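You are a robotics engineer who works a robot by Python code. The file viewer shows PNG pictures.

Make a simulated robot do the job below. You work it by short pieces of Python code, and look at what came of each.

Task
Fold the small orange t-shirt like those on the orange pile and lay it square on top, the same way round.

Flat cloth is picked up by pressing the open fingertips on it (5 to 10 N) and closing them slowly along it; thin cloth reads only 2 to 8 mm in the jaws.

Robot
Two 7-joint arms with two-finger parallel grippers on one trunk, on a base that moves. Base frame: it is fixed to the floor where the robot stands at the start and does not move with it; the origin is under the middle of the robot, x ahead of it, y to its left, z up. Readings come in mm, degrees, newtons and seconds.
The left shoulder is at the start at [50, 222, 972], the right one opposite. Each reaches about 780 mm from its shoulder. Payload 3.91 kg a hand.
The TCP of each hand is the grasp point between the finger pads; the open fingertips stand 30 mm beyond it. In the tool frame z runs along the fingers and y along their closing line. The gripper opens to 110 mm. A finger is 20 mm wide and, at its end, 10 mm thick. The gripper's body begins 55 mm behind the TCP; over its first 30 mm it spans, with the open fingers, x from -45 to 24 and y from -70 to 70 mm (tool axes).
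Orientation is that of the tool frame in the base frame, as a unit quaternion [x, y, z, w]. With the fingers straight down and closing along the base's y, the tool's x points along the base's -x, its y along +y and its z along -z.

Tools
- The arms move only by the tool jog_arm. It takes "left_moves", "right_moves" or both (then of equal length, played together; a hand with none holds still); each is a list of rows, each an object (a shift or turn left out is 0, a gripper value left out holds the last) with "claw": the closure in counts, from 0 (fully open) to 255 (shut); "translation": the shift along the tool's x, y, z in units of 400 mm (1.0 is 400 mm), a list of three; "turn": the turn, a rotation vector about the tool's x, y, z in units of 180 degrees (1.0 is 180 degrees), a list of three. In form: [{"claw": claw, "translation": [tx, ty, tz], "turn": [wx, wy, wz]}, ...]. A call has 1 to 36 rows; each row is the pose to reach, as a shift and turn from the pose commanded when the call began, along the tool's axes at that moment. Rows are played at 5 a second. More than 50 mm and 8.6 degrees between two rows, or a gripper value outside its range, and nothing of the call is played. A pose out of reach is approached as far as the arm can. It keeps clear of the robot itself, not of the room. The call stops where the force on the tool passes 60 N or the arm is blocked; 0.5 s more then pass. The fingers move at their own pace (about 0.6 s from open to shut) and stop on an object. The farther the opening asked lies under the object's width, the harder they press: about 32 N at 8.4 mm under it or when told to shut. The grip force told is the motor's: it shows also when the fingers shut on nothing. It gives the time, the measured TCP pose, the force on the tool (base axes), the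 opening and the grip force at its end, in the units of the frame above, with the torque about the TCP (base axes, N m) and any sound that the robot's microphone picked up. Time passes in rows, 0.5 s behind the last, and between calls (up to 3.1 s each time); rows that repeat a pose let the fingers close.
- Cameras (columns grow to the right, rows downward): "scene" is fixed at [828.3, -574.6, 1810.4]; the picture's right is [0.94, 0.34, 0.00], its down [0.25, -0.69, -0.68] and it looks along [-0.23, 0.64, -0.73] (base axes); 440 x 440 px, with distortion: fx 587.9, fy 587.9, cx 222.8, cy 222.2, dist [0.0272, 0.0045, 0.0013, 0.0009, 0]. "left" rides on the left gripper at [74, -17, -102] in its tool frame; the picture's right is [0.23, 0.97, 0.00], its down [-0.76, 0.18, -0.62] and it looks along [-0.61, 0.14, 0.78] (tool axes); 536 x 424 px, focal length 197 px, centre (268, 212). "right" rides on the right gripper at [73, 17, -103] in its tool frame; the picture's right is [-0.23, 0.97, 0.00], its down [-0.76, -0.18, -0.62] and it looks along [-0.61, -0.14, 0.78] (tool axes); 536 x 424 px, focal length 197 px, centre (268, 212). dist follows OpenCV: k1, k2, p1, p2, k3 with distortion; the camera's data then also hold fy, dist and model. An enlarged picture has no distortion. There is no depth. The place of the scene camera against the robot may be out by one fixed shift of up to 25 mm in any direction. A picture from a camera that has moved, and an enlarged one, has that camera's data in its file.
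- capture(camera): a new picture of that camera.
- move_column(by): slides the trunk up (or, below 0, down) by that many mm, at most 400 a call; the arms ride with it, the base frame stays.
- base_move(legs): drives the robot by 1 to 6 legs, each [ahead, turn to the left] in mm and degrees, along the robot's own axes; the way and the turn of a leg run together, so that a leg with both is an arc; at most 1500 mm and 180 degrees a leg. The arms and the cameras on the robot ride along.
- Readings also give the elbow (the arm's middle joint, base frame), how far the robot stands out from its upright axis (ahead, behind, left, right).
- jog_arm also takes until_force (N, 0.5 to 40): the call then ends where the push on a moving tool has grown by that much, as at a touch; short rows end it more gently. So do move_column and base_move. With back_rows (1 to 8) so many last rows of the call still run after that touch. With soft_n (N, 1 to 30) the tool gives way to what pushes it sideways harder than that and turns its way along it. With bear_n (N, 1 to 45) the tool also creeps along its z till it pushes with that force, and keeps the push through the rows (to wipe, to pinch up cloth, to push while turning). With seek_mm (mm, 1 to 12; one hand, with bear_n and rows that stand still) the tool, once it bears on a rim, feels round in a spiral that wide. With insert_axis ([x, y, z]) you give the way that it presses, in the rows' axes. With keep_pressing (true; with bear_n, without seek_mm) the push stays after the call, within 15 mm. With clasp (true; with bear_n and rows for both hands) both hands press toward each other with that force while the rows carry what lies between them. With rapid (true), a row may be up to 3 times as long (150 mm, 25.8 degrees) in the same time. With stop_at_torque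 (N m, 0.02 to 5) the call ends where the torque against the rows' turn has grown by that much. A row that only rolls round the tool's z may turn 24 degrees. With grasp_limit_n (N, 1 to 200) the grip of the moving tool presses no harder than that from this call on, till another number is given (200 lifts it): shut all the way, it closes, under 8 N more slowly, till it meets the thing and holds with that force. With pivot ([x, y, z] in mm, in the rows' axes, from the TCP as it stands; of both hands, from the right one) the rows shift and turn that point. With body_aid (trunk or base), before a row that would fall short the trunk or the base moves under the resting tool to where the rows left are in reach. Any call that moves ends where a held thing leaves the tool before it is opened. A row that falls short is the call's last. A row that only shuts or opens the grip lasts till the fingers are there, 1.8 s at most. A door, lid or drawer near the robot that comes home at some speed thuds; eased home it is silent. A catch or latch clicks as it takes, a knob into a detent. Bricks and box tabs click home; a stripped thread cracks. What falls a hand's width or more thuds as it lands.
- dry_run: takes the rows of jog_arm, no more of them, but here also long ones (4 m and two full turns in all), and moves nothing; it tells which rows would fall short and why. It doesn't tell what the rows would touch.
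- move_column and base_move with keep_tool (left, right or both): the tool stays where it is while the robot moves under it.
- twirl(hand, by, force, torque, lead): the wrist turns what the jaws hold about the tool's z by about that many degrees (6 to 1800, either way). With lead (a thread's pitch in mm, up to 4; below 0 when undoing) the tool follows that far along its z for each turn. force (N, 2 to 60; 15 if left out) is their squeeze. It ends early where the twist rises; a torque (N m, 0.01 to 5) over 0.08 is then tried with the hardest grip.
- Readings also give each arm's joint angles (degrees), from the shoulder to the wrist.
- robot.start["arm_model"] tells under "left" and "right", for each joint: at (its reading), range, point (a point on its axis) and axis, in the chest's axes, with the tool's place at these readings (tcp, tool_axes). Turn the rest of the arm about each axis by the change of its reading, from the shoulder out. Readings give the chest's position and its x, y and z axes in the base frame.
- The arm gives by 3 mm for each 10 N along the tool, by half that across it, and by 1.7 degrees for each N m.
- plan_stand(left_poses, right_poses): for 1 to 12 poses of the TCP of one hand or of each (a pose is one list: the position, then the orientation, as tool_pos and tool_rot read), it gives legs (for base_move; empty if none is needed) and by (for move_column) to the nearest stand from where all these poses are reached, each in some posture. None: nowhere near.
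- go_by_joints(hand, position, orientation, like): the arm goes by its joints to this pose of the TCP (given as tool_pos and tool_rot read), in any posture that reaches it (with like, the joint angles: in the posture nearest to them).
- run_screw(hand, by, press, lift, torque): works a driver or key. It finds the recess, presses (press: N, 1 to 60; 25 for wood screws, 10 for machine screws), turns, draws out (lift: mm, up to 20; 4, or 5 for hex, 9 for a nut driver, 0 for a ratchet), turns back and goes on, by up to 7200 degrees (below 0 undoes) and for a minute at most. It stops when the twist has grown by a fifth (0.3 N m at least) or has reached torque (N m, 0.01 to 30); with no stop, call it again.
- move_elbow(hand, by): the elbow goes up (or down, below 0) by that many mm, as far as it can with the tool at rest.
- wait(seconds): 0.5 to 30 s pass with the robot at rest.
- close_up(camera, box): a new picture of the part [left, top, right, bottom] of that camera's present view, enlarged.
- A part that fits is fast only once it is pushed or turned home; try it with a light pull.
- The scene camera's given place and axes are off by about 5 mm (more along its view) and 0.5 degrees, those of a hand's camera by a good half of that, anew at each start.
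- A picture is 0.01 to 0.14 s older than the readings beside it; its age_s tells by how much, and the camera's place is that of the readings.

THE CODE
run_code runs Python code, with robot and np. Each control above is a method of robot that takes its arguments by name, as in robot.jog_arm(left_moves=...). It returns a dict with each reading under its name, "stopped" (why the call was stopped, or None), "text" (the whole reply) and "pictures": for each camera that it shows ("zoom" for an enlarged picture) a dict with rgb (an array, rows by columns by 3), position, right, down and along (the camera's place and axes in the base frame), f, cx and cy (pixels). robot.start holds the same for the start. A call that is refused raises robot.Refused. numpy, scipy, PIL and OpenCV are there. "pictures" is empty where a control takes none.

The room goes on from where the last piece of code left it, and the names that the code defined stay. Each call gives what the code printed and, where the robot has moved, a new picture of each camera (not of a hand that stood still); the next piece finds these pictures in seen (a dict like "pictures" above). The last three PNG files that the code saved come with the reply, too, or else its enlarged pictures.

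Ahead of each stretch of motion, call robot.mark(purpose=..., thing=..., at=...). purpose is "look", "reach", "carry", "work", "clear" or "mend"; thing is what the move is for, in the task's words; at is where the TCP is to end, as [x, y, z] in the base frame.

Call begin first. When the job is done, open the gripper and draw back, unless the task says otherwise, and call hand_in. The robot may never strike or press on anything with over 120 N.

Request:
begin()

```text
The code runs in /workdir/runs/start0.
time_s: 0.0
left_tool_pos: [342.1, 214.2, 1069.7]
left_tool_rot: [0.0, 1.0, -0.001, 0.001]
left_wrist_force: [0.0, 0.0, 0.0]
left_wrist_torque: [0.0, 0.0, 0.0]
left_opening: 110.0
left_grasp_force: 0.0
left_joint angles: [157.0, 43.2, -120.5, 99.3, 137.5, -103.2, 48.7]
left_elbow: [149.0, 413.0, 1179.0]
right_tool_pos: [396.5, -75.3, 1164.3]
right_tool_rot: [0.001, 1.0, 0.0, 0.001]
right_wrist_force: [0.0, 0.0, 0.0]
right_wrist_torque: [0.0, 0.0, 0.0]
right_opening: 110.0
right_grasp_force: 0.1
right_joint angles: [158.6, 2.3, -137.9, 55.9, -16.6, 108.5, -145.8]
right_elbow: [172.0, -221.0, 1244.0]
trunk travel left (down, up): [-214.0, 268.0]
robot x, y, heading: [1.1, 2.6, 0.2]
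stands out: [440.0, 290.0, 490.0, 290.0]
chest position: [0.0, 0.0, 972.3]
chest axes: [[1.0, 0.0, 0.0], [0.0, 1.0, 0.0], [0.0, 0.0, 1.0]]
at 0 s; pictures: scene, right, left
```

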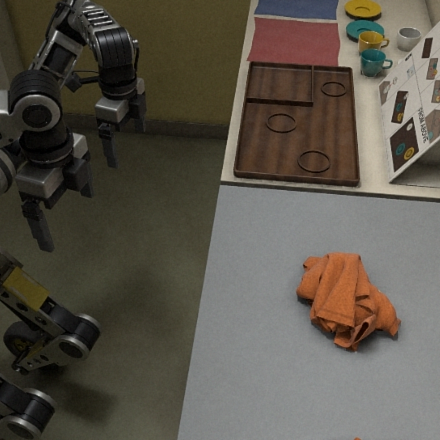

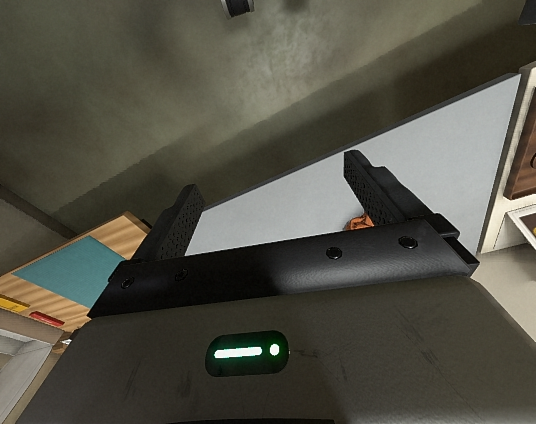

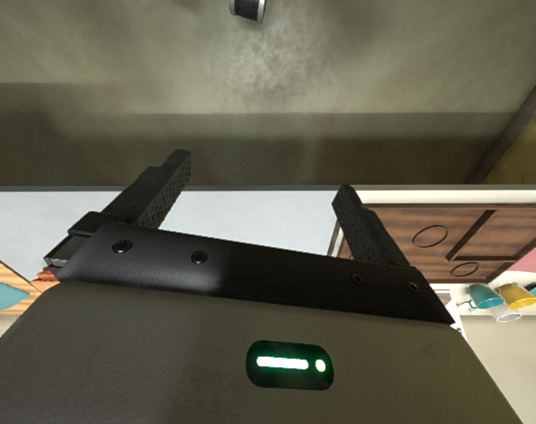

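```python
import pprint
for k,v in robot.start.items():
    if k=='pictures':
        for c,p in v.items():
            print(c,{a:(b if a!='rgb' else b.shape) for a,b in p.items()})
    elif k!='text':
        print(k,v)
r=robot.close_up(camera='scene',box=[270,220,430,380])
r=robot.close_up(camera='scene',box=[220,220,440,440])
```

```text
stopped None
time_s 0.0
left_tool_pos [342.1, 214.2, 1069.7]
left_tool_rot [0.0, 1.0, -0.001, 0.001]
left_wrist_force [0.0, 0.0, 0.0]
left_wrist_torque [0.0, 0.0, 0.0]
left_opening 110.0
left_grasp_force 0.0
left_joint angles [157.0, 43.2, -120.5, 99.3, 137.5, -103.2, 48.7]
left_elbow [149.0, 413.0, 1179.0]
right_tool_pos [396.5, -75.3, 1164.3]
right_tool_rot [0.001, 1.0, 0.0, 0.001]
right_wrist_force [0.0, 0.0, 0.0]
right_wrist_torque [0.0, 0.0, 0.0]
right_opening 110.0
right_grasp_force 0.1
right_joint angles [158.6, 2.3, -137.9, 55.9, -16.6, 108.5, -145.8]
right_elbow [172.0, -221.0, 1244.0]
trunk travel left (down, up) [-214.0, 268.0]
robot x, y, heading [1.1, 2.6, 0.2]
stands out [440.0, 290.0, 490.0, 290.0]
chest position [0.0, 0.0, 972.3]
chest axes [[1.0, 0.0, 0.0], [0.0, 1.0, 0.0], [0.0, 0.0, 1.0]]
scene {'position': array([ 828.3, -574.6, 1810.4]), 'right': array([0.9402, 0.3407, 0.    ]), 'down': array([ 0.2484, -0.6856, -0.6843]), 'along': array([-0.2331,  0.6434, -0.7292]), 'f': 587.9, 'cx': 222.8, 'cy': 222.2, 'fy': 587.9, 'dist': array([0.0272, 0.0045, 0.0013, 0.0009, 0.    ]), 'model': 'radial', 'age_s': 0.089, 'rgb': (440, 440, 3)}
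right {'position': array([ 322.9,  -58.9, 1267.4]), 'right': array([2.267e-01, 9.740e-01, 7.000e-04]), 'down': array([ 0.7607, -0.1775,  0.6244]), 'along': array([ 0.6082, -0.141 , -0.7811]), 'f': 196.6, 'cx': 268.0, 'cy': 212.0, 'age_s': 0.047, 'rgb': (424, 536, 3)}
left {'position': array([ 268.2,  196.8, 1171.8]), 'right': array([-0.2297,  0.9733, -0.002 ]), 'down': array([0.76  , 0.1807, 0.6243]), 'along': array([ 0.608 ,  0.1419, -0.7811]), 'f': 196.6, 'cx': 268.0, 'cy': 212.0, 'age_s': 0.041, 'rgb': (424, 536, 3)}
arm_model {'left': {'at': [156.95, 43.19, -120.5, 99.3, 137.52, -103.25, 48.7], 'range': [[-66.0, 170.0], [-23.0, 147.0], [-147.0, 147.0], [2.0, 144.0], [-164.0, 164.0], [-115.0, 115.0], [-172.0, 172.0]], 'point': [[50.0, 157.8, 0.0], [50.0, 222.2, 0.0], [75.5, 283.3, 59.9], [148.9, 413.3, 206.5], [216.0, 357.5, 242.2], [341.9, 214.4, 287.4], [341.9, 214.3, 232.4]], 'axis': [[0.0, -1.0, 0.0], [-0.9202, 0.0, 0.3915], [-0.2854, -0.6844, -0.6709], [0.6569, 0.3701, -0.6569], [-0.6426, 0.7306, -0.2309], [-0.7509, -0.6605, -0.0002], [-0.0013, 0.0012, 1.0]], 'slides': [False, False, False, False, False, False, False], 'tcp': [342.1, 214.2, 97.4], 'tool_axes': [[-1.0, -0.0007, -0.0013], [-0.0007, 1.0, -0.0012], [0.0013, -0.0012, -1.0]]}, 'right': {'at': [158.65, 2.26, -137.92, 55.89, -16.63, 108.5, -145.76], 'range': [[-66.0, 170.0], [-23.0, 147.0], [-147.0, 147.0], [2.0, 144.0], [-164.0, 164.0], [-115.0, 115.0], [-172.0, 172.0]], 'point': [[50.0, -157.8, 0.0], [50.0, -222.2, 0.0], [82.5, -225.8, 83.1], [172.3, -220.6, 272.0], [242.7, -179.7, 319.6], [396.3, -75.4, 381.9], [396.4, -75.4, 326.9]], 'axis': [[0.0, -1.0, 0.0], [0.9313, 0.0, -0.3641], [0.3638, -0.0394, 0.9306], [-0.6136, 0.7416, 0.2713], [0.7843, 0.5324, 0.3185], [-0.5616, 0.8274, 0.0001], [0.001, 0.0008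, -1.0]], 'slides': [False, False, False, False, False, False, False], 'tcp': [396.5, -75.3, 191.9], 'tool_axes': [[-1.0, 0.0012, -0.001], [0.0012, 1.0, 0.0008], [0.001, 0.0008, -1.0]]}}
at 0 s; pictures: 002_zoom.png, 003_zoom.png
```

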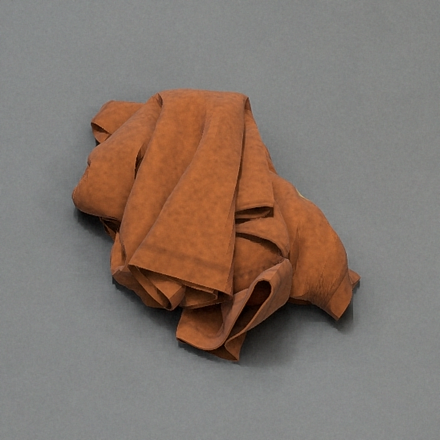

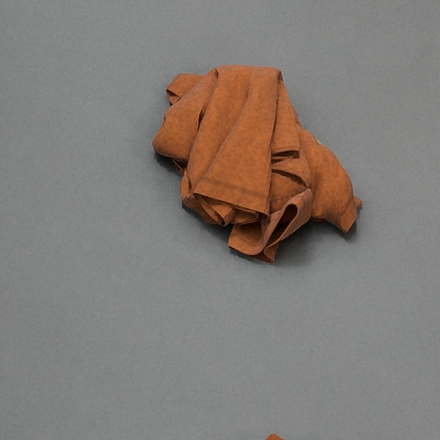

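```python
import cv2, numpy as np
from PIL import Image
from scipy.spatial.transform import Rotation as Rot
np.set_printoptions(precision=1,suppress=True,linewidth=160)
def ray(p,u,v):
    if p.get('dist') is not None and np.any(np.array(p['dist'])!=0):
        K=np.array([[p['f'],0,p['cx']],[0,p.get('fy',p['f']),p['cy']],[0,0,1.]])
        x,y=cv2.undistortPoints(np.array([[[u,v]]],float),K,np.array(p['dist'],float))[0,0]
    else:
        x=(u-p['cx'])/p['f'];y=(v-p['cy'])/p.get('fy',p['f'])
    d=x*np.array(p['right'])+y*np.array(p['down'])+np.array(p['along'])
    return np.array(p['position'],float),d/np.linalg.norm(d)
def onz(p,u,v,z):
    o,d=ray(p,u,v);return o+d*(z-o[2])/d[2]
def proj(p,X):
    X=np.atleast_2d(np.array(X,float))-np.array(p['position'])
    x=X@np.array(p['right']);y=X@np.array(p['down']);z=X@np.array(p['along'])
    x=x/z;y=y/z
    if p.get('dist') is not None:
        k1,k2,p1,p2,k3=p['dist'];r2=x*x+y*y;s=1+k1*r2+k2*r2**2+k3*r2**3
        x,y=x*s+2*p1*x*y+p2*(r2+2*x*x),y*s+p1*(r2+2*y*y)+2*p2*x*y
    return np.stack([x*p['f']+p['cx'],y*p.get('fy',p['f'])+p['cy']],1)
def tri(*obs):
    A=np.zeros((3,3));b=np.zeros(3);rs=[]
    for p,u,v in obs:
        o,d=ray(p,u,v);M=np.eye(3)-np.outer(d,d);A+=M;b+=M@o;rs.append((o,M))
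    X=np.linalg.solve(A,b)
    return X,[round(float(np.linalg.norm(M@(X-o))),1) for o,M in rs]
P0=robot.start['pictures']
zr=robot.close_up(camera='right',box=[320,50,536,270])['pictures']['zoom']
zl=robot.close_up(camera='left',box=[0,150,200,350])['pictures']['zoom']
zs=robot.close_up(camera='scene',box=[190,130,300,240])['pictures']['zoom']
for z in (zr,zl,zs): print({a:(b if a!='rgb' else b.shape) for a,b in z.items()})
print(tri((P0['scene'],220,183),(P0['right'],520,75)))
```

```text
{'position': array([ 322.9,  -58.9, 1267.4]), 'right': array([0.2, 1. , 0. ]), 'down': array([ 0.8, -0.2,  0.6]), 'along': array([ 0.6, -0.1, -0.8]), 'f': 378.9, 'cx': 19.5, 'cy': 312.2, 'age_s': 0.047, 'rgb': (424, 536, 3)}
{'position': array([ 268.2,  196.8, 1171.8]), 'right': array([-0.2,  1. , -0. ]), 'down': array([0.8, 0.2, 0.6]), 'along': array([ 0.6,  0.1, -0.8]), 'f': 416.8, 'cx': 568.2, 'cy': 131.4, 'age_s': 0.041, 'rgb': (424, 536, 3)}
{'position': array([ 828.3, -574.6, 1810.4]), 'right': array([0.9, 0.3, 0. ]), 'down': array([ 0.2, -0.7, -0.7]), 'along': array([-0.2,  0.6, -0.7]), 'f': 2352.1, 'cx': 131.2, 'cy': 368.6, 'age_s': 0.089, 'rgb': (440, 440, 3)}
(array([461.5, 411. , 817. ]), [9.6, 9.6])
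at 0 s; pictures: 004_zoom.png, 005_zoom.png, 006_zoom.png
```

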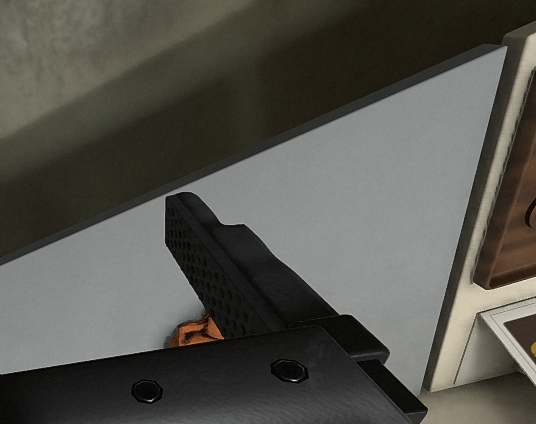

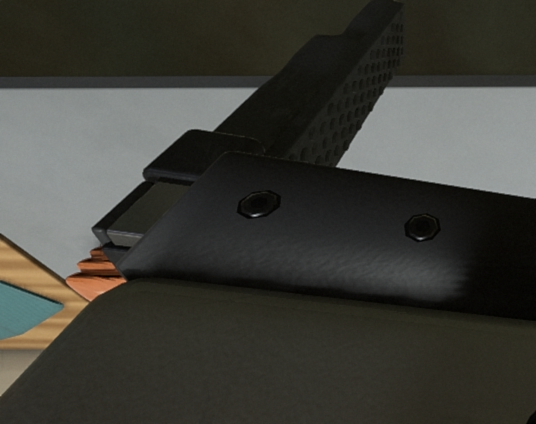

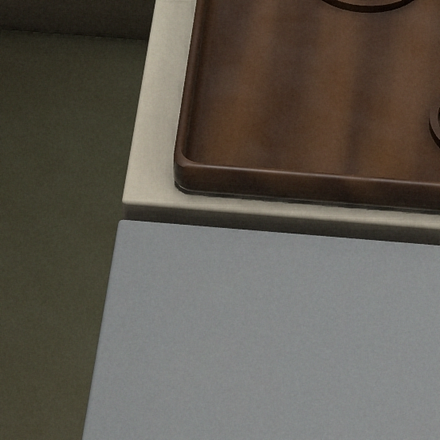

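```python
print(tri((zs,119,220),(zr,506,46)))
for z in (780,800,820,840):
    print('z',z)
    print(' scene corner',onz(zs,119,220,z),'edge',onz(P0['scene'],178,438,z),'side',onz(P0['scene'],438,199,z))
    print(' right corner',onz(zr,506,46,z),'edge',onz(zr,0,266,z),'far',onz(zr,416,400,z))
    print(' left edge',onz(zl,0,88,z),onz(zl,530,86,z),'pile',onz(zl,70,282,z))
    print(' shirt',[onz(P0['scene'],u,v,z) for u,v in ((297,295),(400,330),(355,350),(340,255))],'pile',onz(P0['scene'],357,437,z))
```

```text
(array([460.8, 413. , 811.3]), [7.1, 7.1])
z 780
 scene corner [447.3 454.3 780. ] edge [ 603.3 -188.2  780. ] side [974.6 591.4 780. ]
 right corner [468.8 434.7 780. ] edge [ 609.3 -155.3  780. ] far [1106.3  582.9  780. ]
 left edge [ 659.4 -362.4  780. ] [520.3 212.  780. ] pile [1087.9 -480.5  780. ]
 shirt [array([722. , 187.1, 780. ]), array([942. , 174.1, 780. ]), array([865. ,  96.4, 780. ]), array([785.1, 329.3, 780. ])] pile [902.2 -77.1 780. ]
z 800
 scene corner [454.7 434.3 800. ] edge [ 607.6 -195.7  800. ] side [971.7 568.8 800. ]
 right corner [462.8 414.4 800. ] edge [ 597.6 -151.3  800. ] far [1074.1  556.6  800. ]
 left edge [ 639.4 -333.9  800. ] [507.4 211.3 800. ] pile [1046.  -445.9  800. ]
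 shirt [array([724.1, 172.3, 800. ]), array([939.8, 159.6, 800. ]), array([864.3,  83.3, 800. ]), array([785.9, 311.7, 800. ])] pile [900.8 -86.8 800. ]
z 820
 scene corner [462.1 414.3 820. ] edge [ 612.  -203.2  820. ] side [968.9 546.1 820. ]
 right corner [456.8 394.2 820. ] edge [ 585.8 -147.4  820. ] far [1042.   530.3  820. ]
 left edge [ 619.4 -305.3  820. ] [494.6 210.5 820. ] pile [1004.2 -411.3  820. ]
 shirt [array([726.2, 157.5, 820. ]), array([937.6, 145.1, 820. ]), array([863.6,  70.3, 820. ]), array([786.7, 294.2, 820. ])] pile [899.3 -96.5 820. ]
z 840
 scene corner [469.4 394.4 840. ] edge [ 616.4 -210.7  840. ] side [966.  523.5 840. ]
 right corner [450.8 373.9 840. ] edge [ 574.1 -143.4  840. ] far [1009.8  503.9  840. ]
 left edge [ 599.5 -276.8  840. ] [481.7 209.7 840. ] pile [ 962.3 -376.8  840. ]
 shirt [array([728.2, 142.7, 840. ]), array([935.4, 130.5, 840. ]), array([862.9,  57.3, 840. ]), array([787.6, 276.6, 840. ])] pile [ 897.9 -106.1  840. ]
at 0 s; pictures: none, as the robot has not moved
```

```python
z1=robot.close_up(camera='scene',box=[0,220,220,440])['pictures']['zoom']
z2=robot.close_up(camera='scene',box=[0,0,260,260])['pictures']['zoom']
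z3=robot.close_up(camera='right',box=[0,180,220,400])['pictures']['zoom']
print(onz(P0['right'],240,15,100),onz(P0['left'],250,20,100))
print(tri((P0['right'],240,15),(P0['left'],250,20)))
print(onz(P0['scene'],100,335,150),onz(P0['scene'],52,410,150))
```

```text
[ 168.3 -143.4  100. ] [181.  101.5 100. ]
(array([   44.7,  -119.4, -1118.6]), [117.7, 117.7])
[ 91.7 277.1 150. ] [ 80.8  -0.5 150. ]
at 0 s; pictures: 007_zoom.png, 008_zoom.png, 009_zoom.png
```

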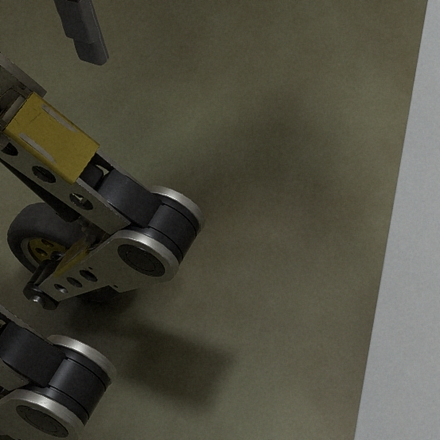

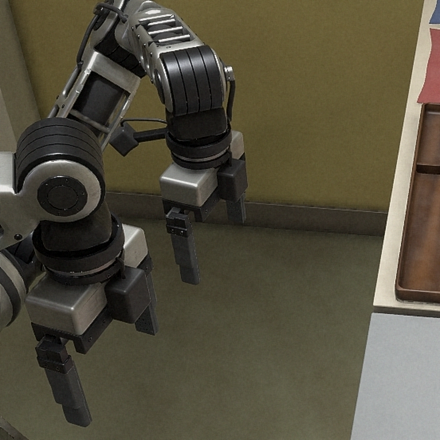

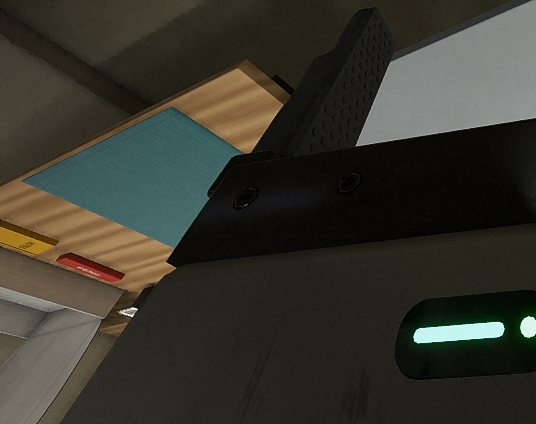

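```python
print('knees',tri((P0['right'],240,10),(z1,60,380)),tri((P0['left'],250,10),(z1,165,225)))
robot.mark(purpose='reach',thing='small orange t-shirt',at=[570,320,1070])
r=robot.base_move(legs=[[245,13.3]])
print(r['text'])
```

```text
knees (array([ 195.9, -124. ,  483.2]), [17.6, 17.6]) (array([181.9, 123.4, 442.3]), [9.8, 9.8])
time_s: 2.0
left_tool_pos: [525.0, 311.4, 1069.9]
left_tool_rot: [-0.112, 0.994, -0.001, 0.001]
left_wrist_force: [1.0, 2.3, 0.0]
left_wrist_torque: [-0.42, 0.11, -0.05]
left_opening: 110.0
left_grasp_force: 0.1
left_joint angles: [156.9, 43.1, -120.4, 99.3, 137.5, -103.3, 48.8]
left_elbow: [292.0, 463.0, 1179.0]
right_tool_pos: [642.6, 41.4, 1164.3]
right_tool_rot: [-0.112, 0.994, 0.0, 0.001]
right_wrist_force: [0.6, 1.8, -0.2]
right_wrist_torque: [-0.28, -0.02, 0.01]
right_opening: 110.0
right_grasp_force: 0.1
right_joint angles: [158.6, 2.3, -137.9, 55.9, -16.7, 108.5, -145.8]
right_elbow: [456.0, -150.0, 1244.0]
trunk travel left (down, up): [-214.0, 268.0]
robot x, y, heading: [239.0, 26.7, 12.9]
stands out: [440.0, 290.0, 490.0, 290.0]
chest position: [239.2, 26.6, 972.3]
chest axes: [[0.9748, 0.223, -0.0001], [-0.223, 0.9748, 0.0], [0.0001, 0.0001, 1.0]]
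at 2 s; pictures: scene, right, left
```

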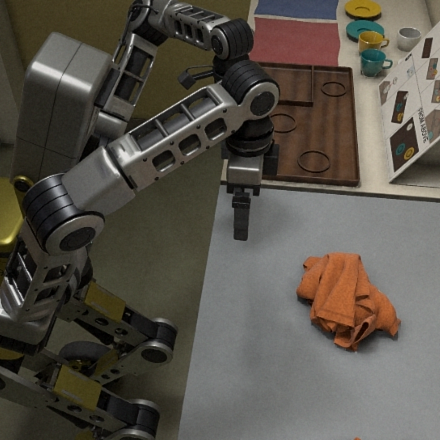

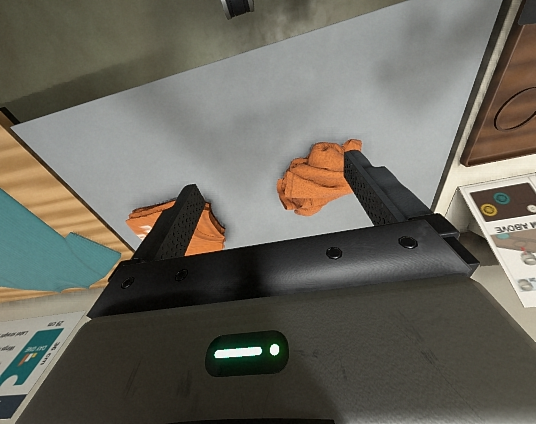

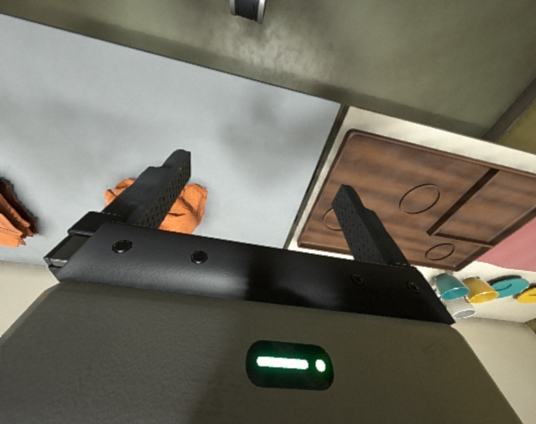

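```python
P1=dict(seen)
z1=robot.close_up(camera='right',box=[115,170,245,280])['pictures']['zoom']
z2=robot.close_up(camera='right',box=[260,125,380,225])['pictures']['zoom']
z3=robot.close_up(camera='left',box=[0,150,220,270])['pictures']['zoom']
p=P1['right']
for uv in ((12,127),(502,2),(432,210),(133,250),(126,222),(133,208),(210,202),(226,232),(222,250)):
    print(uv,onz(p,*uv,800),onz(p,*uv,850))
```

```text
(12, 127) [ 692.4 -538.3  800. ] [ 679.  -476.3  850. ]
(502, 2) [500.7 425.4 800. ] [507.8 384.2 850. ]
(432, 210) [934.8 534.8 800. ] [895.4 481.9 850. ]
(133, 250) [1113.7 -446.8  800. ] [1055.3 -394.6  850. ]
(126, 222) [ 979.5 -410.9  800. ] [ 935.3 -362.6  850. ]
(133, 208) [ 923.7 -364.5  800. ] [ 885.6 -321.2  850. ]
(210, 202) [ 902.5 -129.9  800. ] [ 866.6 -111.6  850. ]
(226, 232) [1024.9  -99.9  800. ] [975.9 -84.8 850. ]
(222, 250) [1115.  -126.6  800. ] [1056.4 -108.7  850. ]
at 2 s; pictures: 012_zoom.png, 013_zoom.png, 014_zoom.png
```

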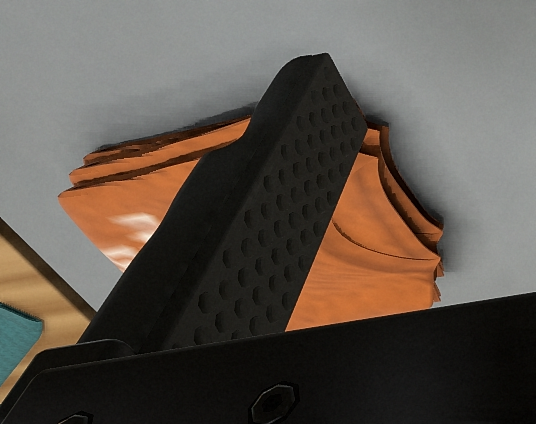

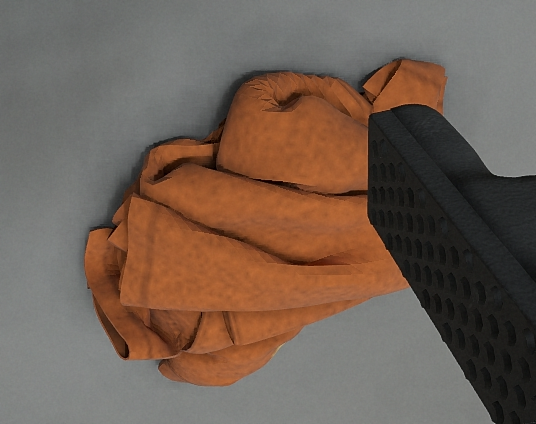

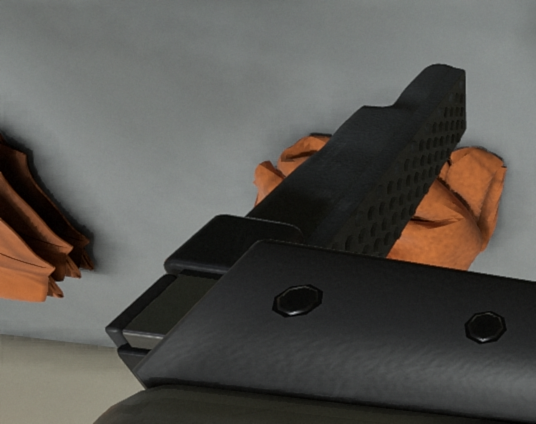

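```python
TH=np.radians(13.5)
RT=np.array([[np.cos(TH),-np.sin(TH),0],[np.sin(TH),np.cos(TH),0],[0,0,1]])
OT=RT@np.array([544.,0,0])
def B(t): return OT+np.array(t,float)@RT.T      # table (u,v,z) -> base
def T(b): return (np.array(b,float)-OT)@RT       # base -> table
def unit(a): a=np.array(a,float);return a/np.linalg.norm(a)
def ori(z,y):
    z=unit(z);y=np.array(y,float);y=unit(y-z*(y@z));return np.stack([np.cross(y,z),y,z],1)   # in table frame
def down(yaw=0,tilt=0,roll=0):
    # fingers down, closing along v, turned by yaw about z; tilt: fingertips lean forward (along own heading)
    R=ori([0,0,-1],[0,1,0])
    return Rot.from_euler('z',yaw,degrees=True).as_matrix()@Rot.from_euler('y',-tilt,degrees=True).as_matrix()@Rot.from_euler('x',roll,degrees=True).as_matrix()@R
S={'r':r}
def upd(r):
    S['r']=r
    return r
def pose(h):
    r=S['r'];return T(r[h+'_tool_pos']),RT.T@Rot.from_quat(r[h+'_tool_rot']).as_matrix()
def claw_of(mm): return int(np.clip(round(255*(1-mm/110.)),0,255))
def seg_cost(a,b,sp,rs):
    return max(np.linalg.norm(b[0]-a[0])/sp,np.degrees(Rot.from_matrix(a[1].T@b[1]).magnitude())/rs,1e-6)
from scipy.interpolate import PchipInterpolator
from scipy.spatial.transform import Slerp
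def sample(start,wps,n,sp,rs,ease=True):
    pts=[start]+[(np.array(w[0],float),w[1]) for w in wps]
    c=np.cumsum([0]+[seg_cost(pts[i],pts[i+1],sp,rs) for i in range(len(pts)-1)])
    P=PchipInterpolator(c,np.array([p[0] for p in pts]));Q=Slerp(c,Rot.from_matrix(np.array([p[1] for p in pts])))
    w=np.ones(n)
    if ease and n>=5: w[0]=w[-1]=0.4;w[1]=w[-2]=0.8
    s=np.clip(np.cumsum(w)/w.sum()*c[-1],0,c[-1])
    return [(P(x),Q(x).as_matrix()) for x in s]
def ok_steps(start,seq,mm=48,dg=8.3):
    a=start
    for b in seq:
        if np.linalg.norm(b[0]-a[0])>mm or np.degrees(Rot.from_matrix(a[1].T@b[1]).magnitude())>dg: return False
        a=b
    return True
def to_rows(start,seq,claws=None):
    rows=[]
    for i,(p,R) in enumerate(seq):
        row={'translation':[float(x) for x in start[1].T@(p-start[0])/400.],'turn':[float(x) for x in Rot.from_matrix(start[1].T@R).as_rotvec()/np.pi]}
        if claws is not None and claws[i] is not None: row['claw']=int(claws[i])
        rows.append(row)
    return rows
def plan(left=None,right=None,sp=45,rs=8,lo=None,ro=None,nmin=1,starts=None):
    W={h:w for h,w in (('left',left),('right',right)) if w is not None}
    st={h:(starts[h] if starts and h in starts else pose(h)) for h in W}
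    for n in range(nmin,200):
        sq={h:sample(st[h],W[h],n,sp,rs) for h in W}
        if all(ok_steps(st[h],sq[h],min(sp+2,49),min(rs+.3,8.5)) for h in W): break
    out={}
    for h in W:
        o=lo if h=='left' else ro
        cl=None
        if o is not None:
            o0=S['r'][h+'_opening'];cl=[claw_of(o0+(o-o0)*min(1,(i+1)/max(1,n*0.6))) for i in range(n)]
        out[h+'_moves']=to_rows(st[h],sq[h],cl)
    return out
def status():
    r=S['r']
    print('t',r['time_s'],'stopped',r['stopped'],'base',T([*r['robot x, y, heading'][:2],0])[:2],r['robot x, y, heading'][2],'chest z',r['chest position'][2])
    for h in ('left','right'):
        p,R=pose(h)
        print(h,p,'z',np.round(R[:,2],2).tolist(),'y',np.round(R[:,1],2).tolist(),'open',r[h+'_opening'],'grip',r[h+'_grasp_force'],'F',r[h+'_wrist_force'],'\n   q',r[h+'_joint angles'],'elbow',T(r[h+'_elbow']))
def dry(**k):
    m=plan(**k);d=robot.dry_run(**m);print(len(list(m.values())[0]),'rows;',d['text'])
def go(extra=None,show=True,**k):
    m=plan(**k);n=len(list(m.values())[0]);assert n<=36,n
    r=upd(robot.jog_arm(**m,**(extra or {})))
    if r['stopped'] or show: status()
    return r
def mark(purpose,thing,t): robot.mark(purpose=purpose,thing=thing,at=[float(x) for x in B(t)])
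status()
dry(right=[([200,-300,1130],down(-25,22))])
```

```text
t 2.0 stopped None base [-305.4  -29.8] 12.9 chest z 972.3
left [  39.2  180.2 1069.9] z [0.0, -0.0, -1.0] y [0.01, 1.0, -0.0] open 110.0 grip 0.1 F [1.0, 2.3, 0.0] 
   q [156.9, 43.1, -120.4, 99.3, 137.5, -103.3, 48.8] elbow [-152.  382. 1179.]
right [  90.5 -109.8 1164.3] z [0.0, -0.0, -1.0] y [0.01, 1.0, -0.0] open 110.0 grip 0.1 F [0.6, 1.8, -0.2] 
   q [158.6, 2.3, -137.9, 55.9, -16.7, 108.5, -145.8] elbow [-135.6 -252.3 1244. ]
7 rows; every row is in reach
at 2 s; pictures: scene
```

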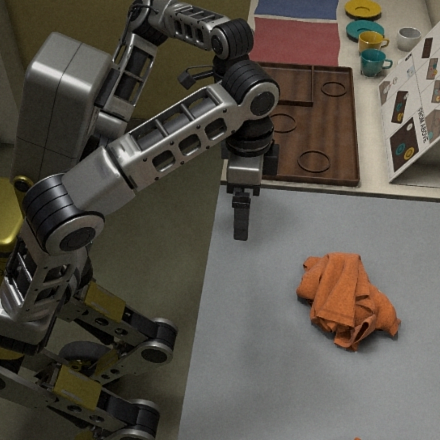

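```python
wp=[([270,-340,1130],down(-22,30))]
dry(right=wp)
mark('look','orange pile',wp[-1][0])
r=go(right=wp)
P2=r['pictures']
c=proj(P2['right'],B([410,-440,840]))[0];print(c)
z1=robot.close_up(camera='right',box=[int(c[0]-100),max(0,int(c[1]-80)),int(c[0]+100),max(0,int(c[1]-80))+158])['pictures']['zoom']
```

```text
8 rows; every row is in reach
t 4.4 stopped None base [-305.9  -32.9] 12.8 chest z 972.4
left [  39.7  180.2 1069.9] z [0.0, -0.0, -1.0] y [0.01, 1.0, -0.0] open 110.0 grip 0.0 F [-0.8, 2.8, -0.1] 
   q [156.9, 43.1, -120.4, 99.3, 137.5, -103.3, 48.7] elbow [-151.   381.8 1179. ]
right [ 270.3 -340.  1129.8] z [0.46, -0.19, -0.87] y [0.38, 0.93, -0.0] open 110.0 grip 0.0 F [-0.6, 1.4, -2.2] 
   q [139.3, 26.0, -123.0, 50.0, -70.7, 88.7, -143.5] elbow [ -71.4 -370.6 1174. ]
Traceback (most recent call last):
  File "code8", line 7, in <module>
    c=proj(P2['right'],B([410,-440,840]))[0];print(c)
           ~~^^^^^^^^^
KeyError: 'right'
at 4 s; pictures: scene, right
```

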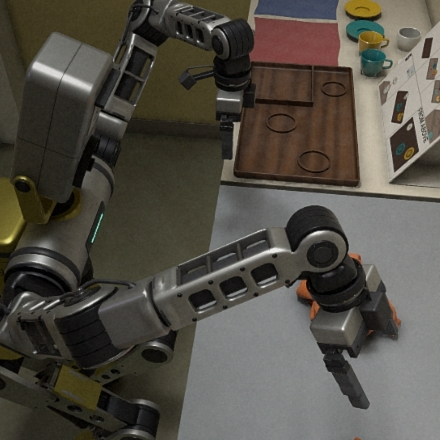

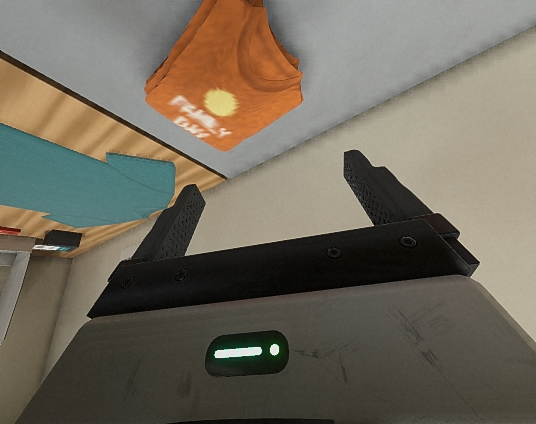

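```python
P2=dict(seen)
zp=robot.close_up(camera='right',box=[125,0,325,158])['pictures']['zoom']
zpa=robot.close_up(camera='right',box=[225,0,325,110])['pictures']['zoom']
zpb=robot.close_up(camera='right',box=[130,0,250,110])['pictures']['zoom']
def topview(p,z,u0,u1,v0,v1,s=2.0,grid=50,name=None):
    # picture up = +u, picture left = +v
    W=int((v1-v0)*s);H=int((u1-u0)*s)
    jj,ii=np.meshgrid(np.arange(W),np.arange(H))
    X=np.stack([u1-ii/s,v1-jj/s,np.full(ii.shape,float(z))],-1).reshape(-1,3)
    uv=proj(p,B(X)).reshape(H,W,2).astype(np.float32)
    im=cv2.remap(np.ascontiguousarray(p['rgb']),uv[...,0],uv[...,1],cv2.INTER_CUBIC)
    if grid:
        ov=im.copy()
        for u in range(int(np.ceil(u0/grid)*grid),int(u1)+1,grid):
            y=int((u1-u)*s);cv2.line(ov,(0,y),(W,y),(0,255,255),1)
        for v in range(int(np.ceil(v0/grid)*grid),int(v1)+1,grid):
            x=int((v1-v)*s);cv2.line(ov,(x,0),(x,H),(0,255,255),1)
        im=cv2.addWeighted(im,0.8,ov,0.2,0)
        for u in range(int(np.ceil(u0/grid)*grid),int(u1)+1,grid):
            cv2.putText(im,str(u),(2,int((u1-u)*s)-2),0,0.4,(255,255,0),1)
        for v in range(int(np.ceil(v0/grid)*grid),int(v1)+1,grid):
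            cv2.putText(im,str(v),(int((v1-v)*s)+2,H-4),0,0.4,(255,255,0),1)
    if name: Image.fromarray(im).save(name)
    return im
def sv(p,name,k=2,rot=False):
    im=p['rgb'];im=cv2.resize(im,None,fx=k,fy=k,interpolation=cv2.INTER_CUBIC)
    if rot: im=im[::-1,::-1]
    Image.fromarray(im).save(name)
topview(zp,840,200,600,-650,-250,name='a.png');sv(zpa,'b.png');sv(zpb,'c.png')
```

```text
at 4 s; pictures: a.png, b.png, c.png
```

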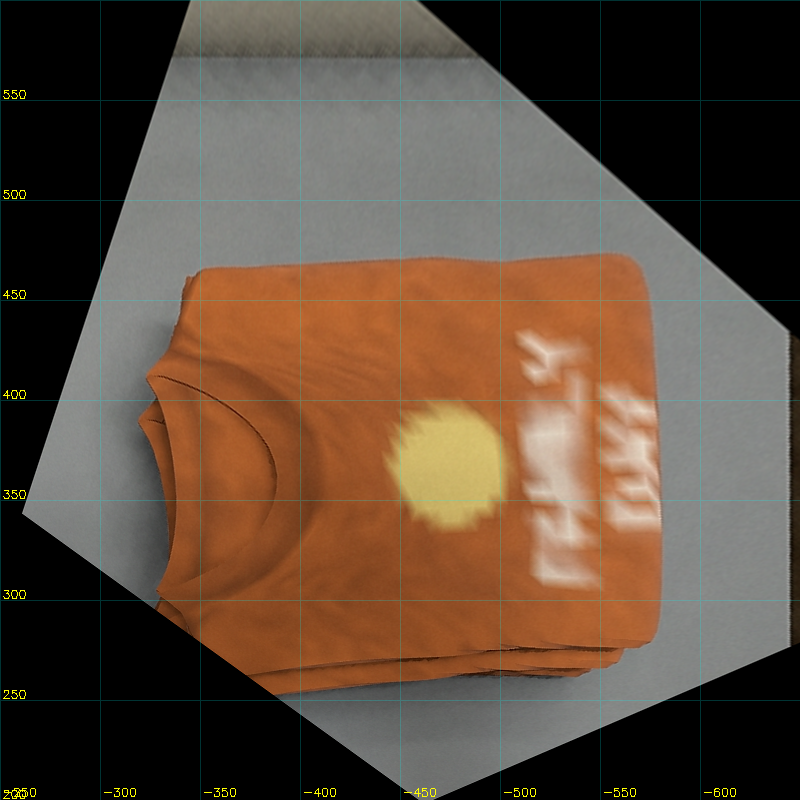

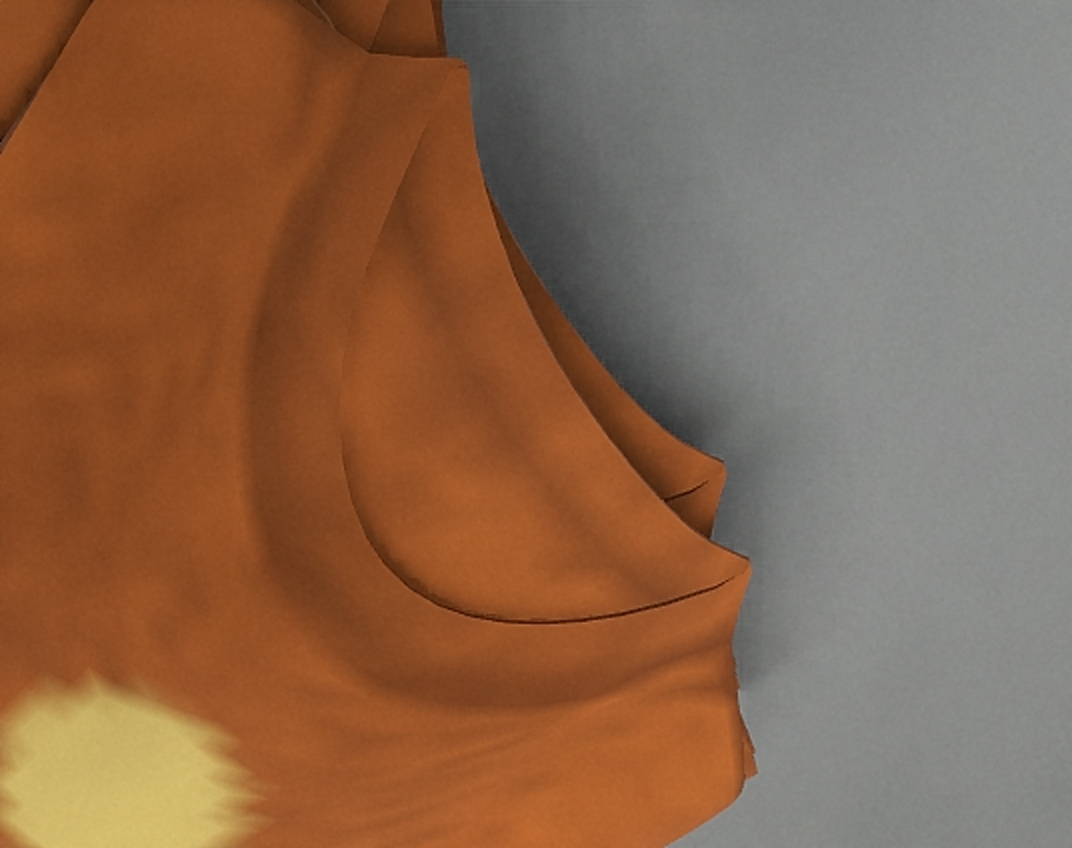

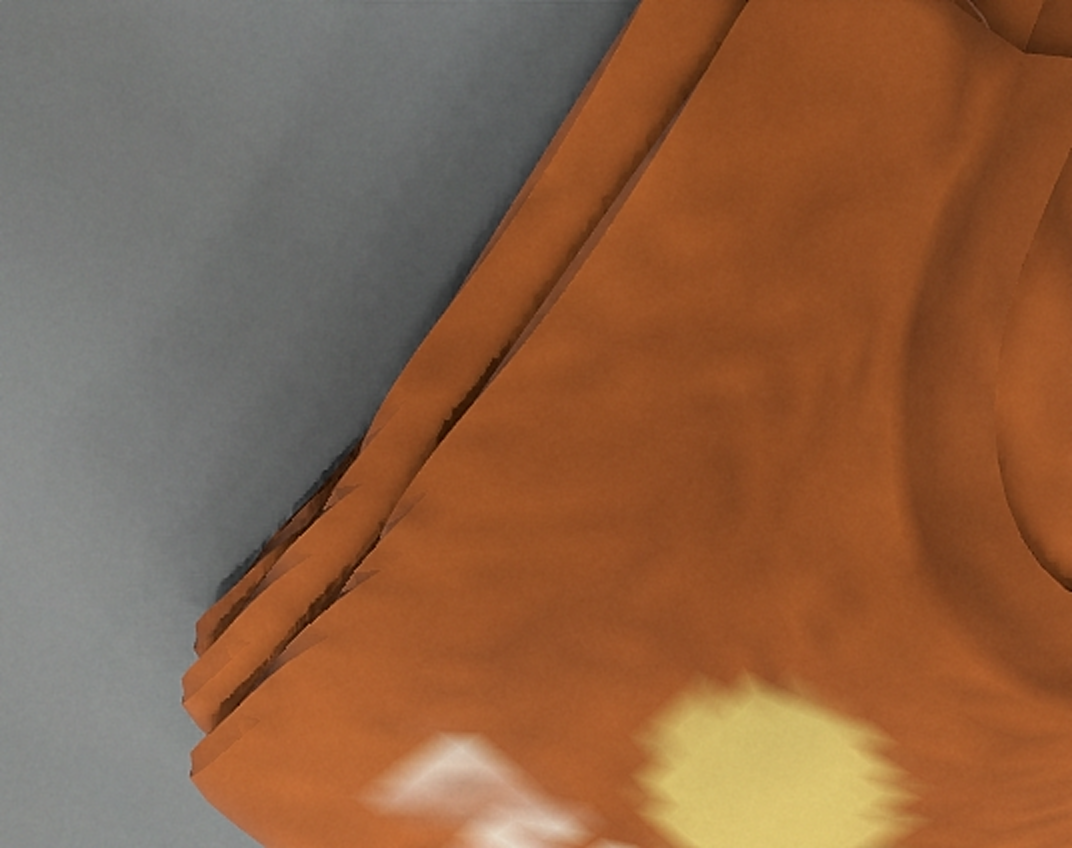

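```python
def tt(*o):
    X,e=tri(*o);return T(X),e
print('far collar tip',tt((z1,441,259),(zpa,375,280)))
print('2nd collar tip',tt((z1,443,229),(zpa,362,231)))
print('near collar tip',tt((z1,379,157),(zpa,234,32)))
print('near right corner top',tt((z1,58,196),(zpb,95.5,387.5)))
print('near right corner 2',tt((z1,68,175),(zpb,91,348)))
print('near right corner 3',tt((z1,84,157),(zpb,97,322)))
print('far shoulder',tt((z1,439,299),(zpa,378,386)))
print('table far right corner',T(onz(P2['right'],229,179,800)),'far edge',T(onz(P2['right'],535,27,800)),'right edge',T(onz(P2['right'],0,52,800)))
print('pile tip in scene',T(onz(P0['scene'],357,437,830)))
topview(z1,830,200,600,-650,-250,name='a.png')
topview(z2,840,150,450,-200,200,name='b.png')
zs0=robot.close_up(camera='scene',box=[0,100,200,300])['pictures']['zoom']
```

```text
far collar tip (array([ 404.1, -321.2,  850.7]), [0.1, 0.1])
2nd collar tip (array([ 397.5, -320.7,  825.2]), [1.3, 1.3])
near collar tip (array([ 301.3, -327.1,  847.6]), [0.9, 0.9])
near right corner top (array([ 274.3, -563.2,  854.5]), [0.9, 0.9])
near right corner 2 (array([ 267.9, -558.8,  839.7]), [1.4, 1.4])
near right corner 3 (array([ 271.5, -566.1,  811.7]), [0.8, 0.8])
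far shoulder (array([ 453.9, -342.4,  847.1]), [1.7, 1.7])
table far right corner [ 617.2 -691.3  800. ] far edge [625.5  44.1 800. ] right edge [ 122.2 -691.7  800. ]
pile tip in scene [ 306.1 -308.3  830. ]
at 4 s; pictures: a.png, b.png
```

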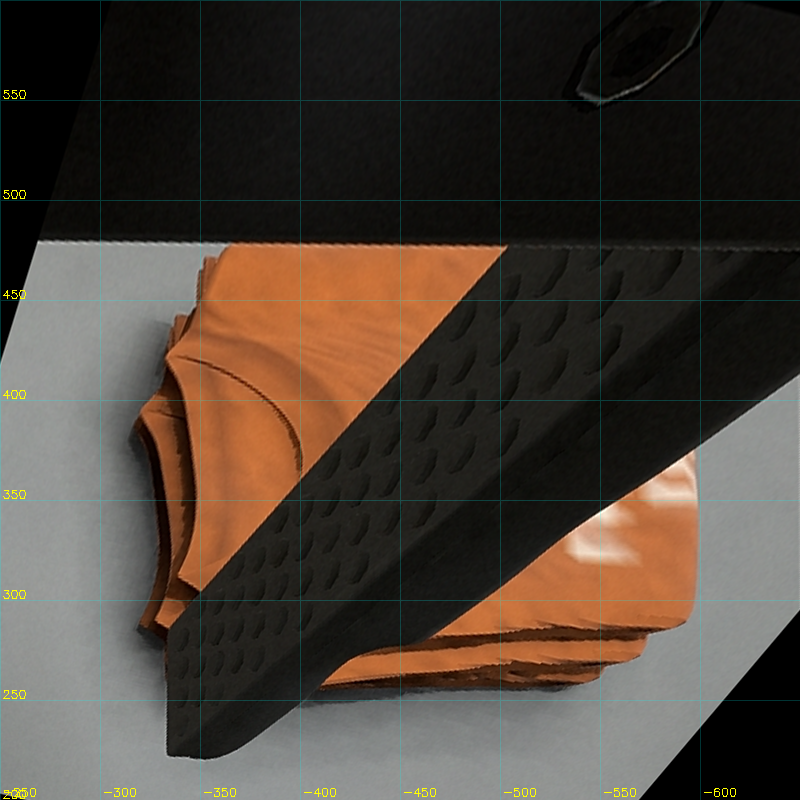

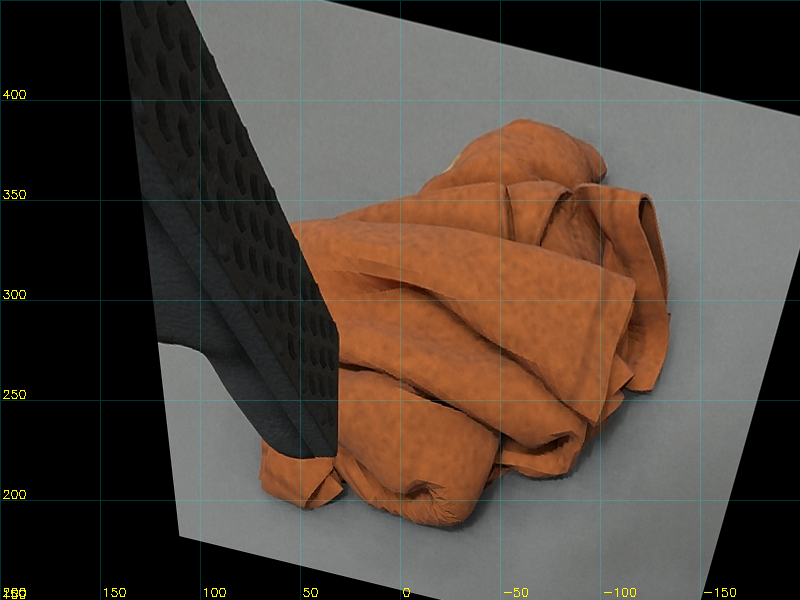

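```python
sv(zs0,'a.png')
p=P1['scene']
im=cv2.resize(p['rgb'],None,fx=2,fy=2,interpolation=cv2.INTER_CUBIC)
for z in (500,600,700,780,900,972):
    for du in (0,100,150,200):
        for v in (-30-150,):
            q=proj(p,B([-305+du,v,z]))[0]*2
            cv2.circle(im,tuple(int(x) for x in q),3,(255,0,0),-1);cv2.putText(im,f'{du},{z}',(int(q[0])+3,int(q[1])),0,0.35,(0,255,0),1)
Image.fromarray(im[200:,:500]).resize((1000,1360)).save('b.png')
```

```text
at 4 s; pictures: a.png, b.png
```

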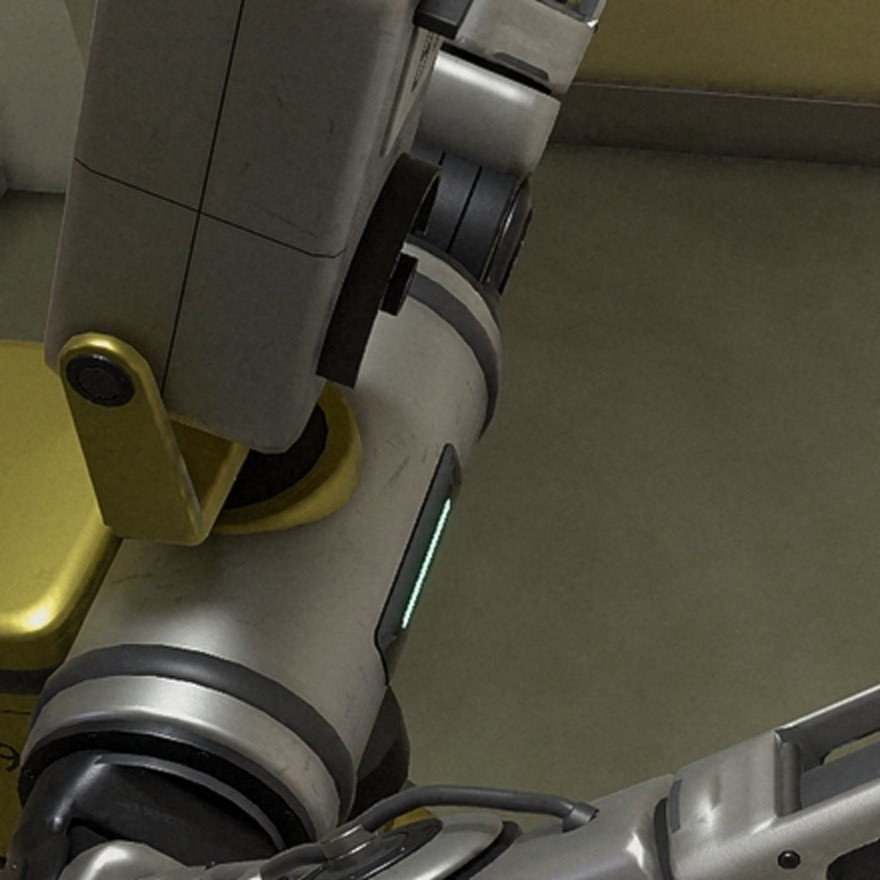

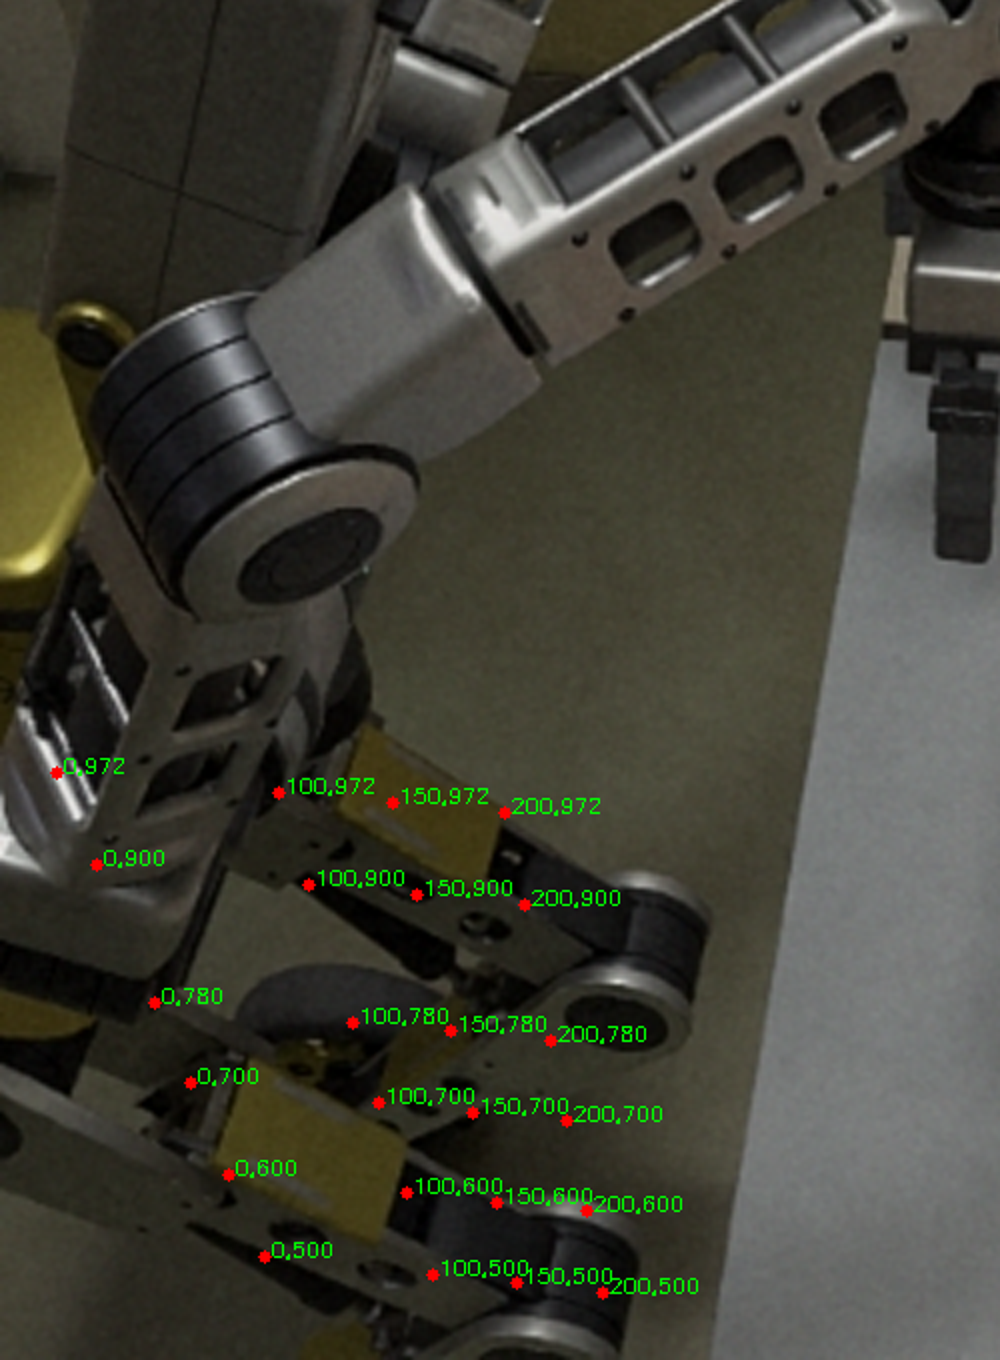

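```python
mark('reach','small orange t-shirt',[165,180,1220])
r=upd(robot.move_column(by=150));print(r['stopped'])
r=upd(robot.base_move(legs=[[125,0.7]]));status()
```

```text
None
t 8.5 stopped None base [-182.9  -30. ] 13.6 chest z 1122.1
left [ 159.7  183.8 1220.2] z [0.0, -0.0, -1.0] y [-0.0, 1.0, -0.0] open 110.0 grip 0.0 F [-1.5, 2.2, 0.9] 
   q [157.0, 43.1, -120.5, 99.2, 137.6, -103.3, 48.7] elbow [ -33.6  382.4 1329. ]
right [ 396.6 -333.1 1280.1] z [0.46, -0.18, -0.87] y [0.36, 0.93, -0.0] open 110.0 grip 0.1 F [2.8, 1.1, -1.6] 
   q [139.4, 26.1, -123.0, 50.2, -70.7, 88.8, -143.4] elbow [  56.6 -368.4 1324. ]
at 8 s; pictures: scene, right, left
```

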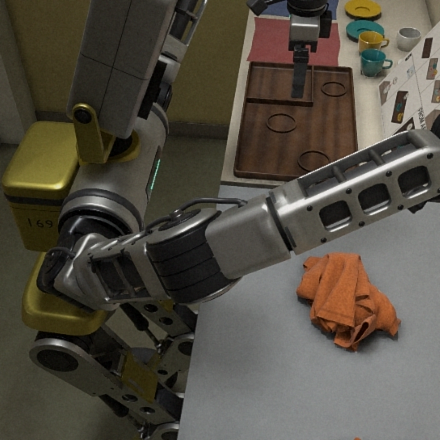

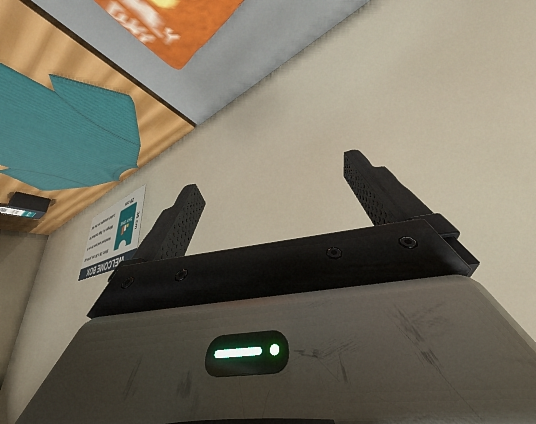

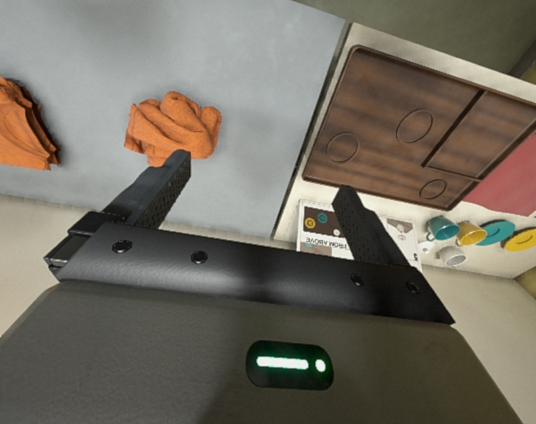

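```python
P3=dict(seen)
def zoom(cam,box,name=None,k=2,rot=False):
    z=robot.close_up(camera=cam,box=[int(b) for b in box])['pictures']['zoom']
    if name: sv(z,name,k,rot)
    return z
za=zoom('scene',[305,285,380,360],'a.png')
zb=zoom('left',[115,80,230,171],'b.png',rot=True)
zc=zoom('scene',[290,243,410,363],'c.png')
```

```text
at 8 s; pictures: a.png, b.png, c.png
```

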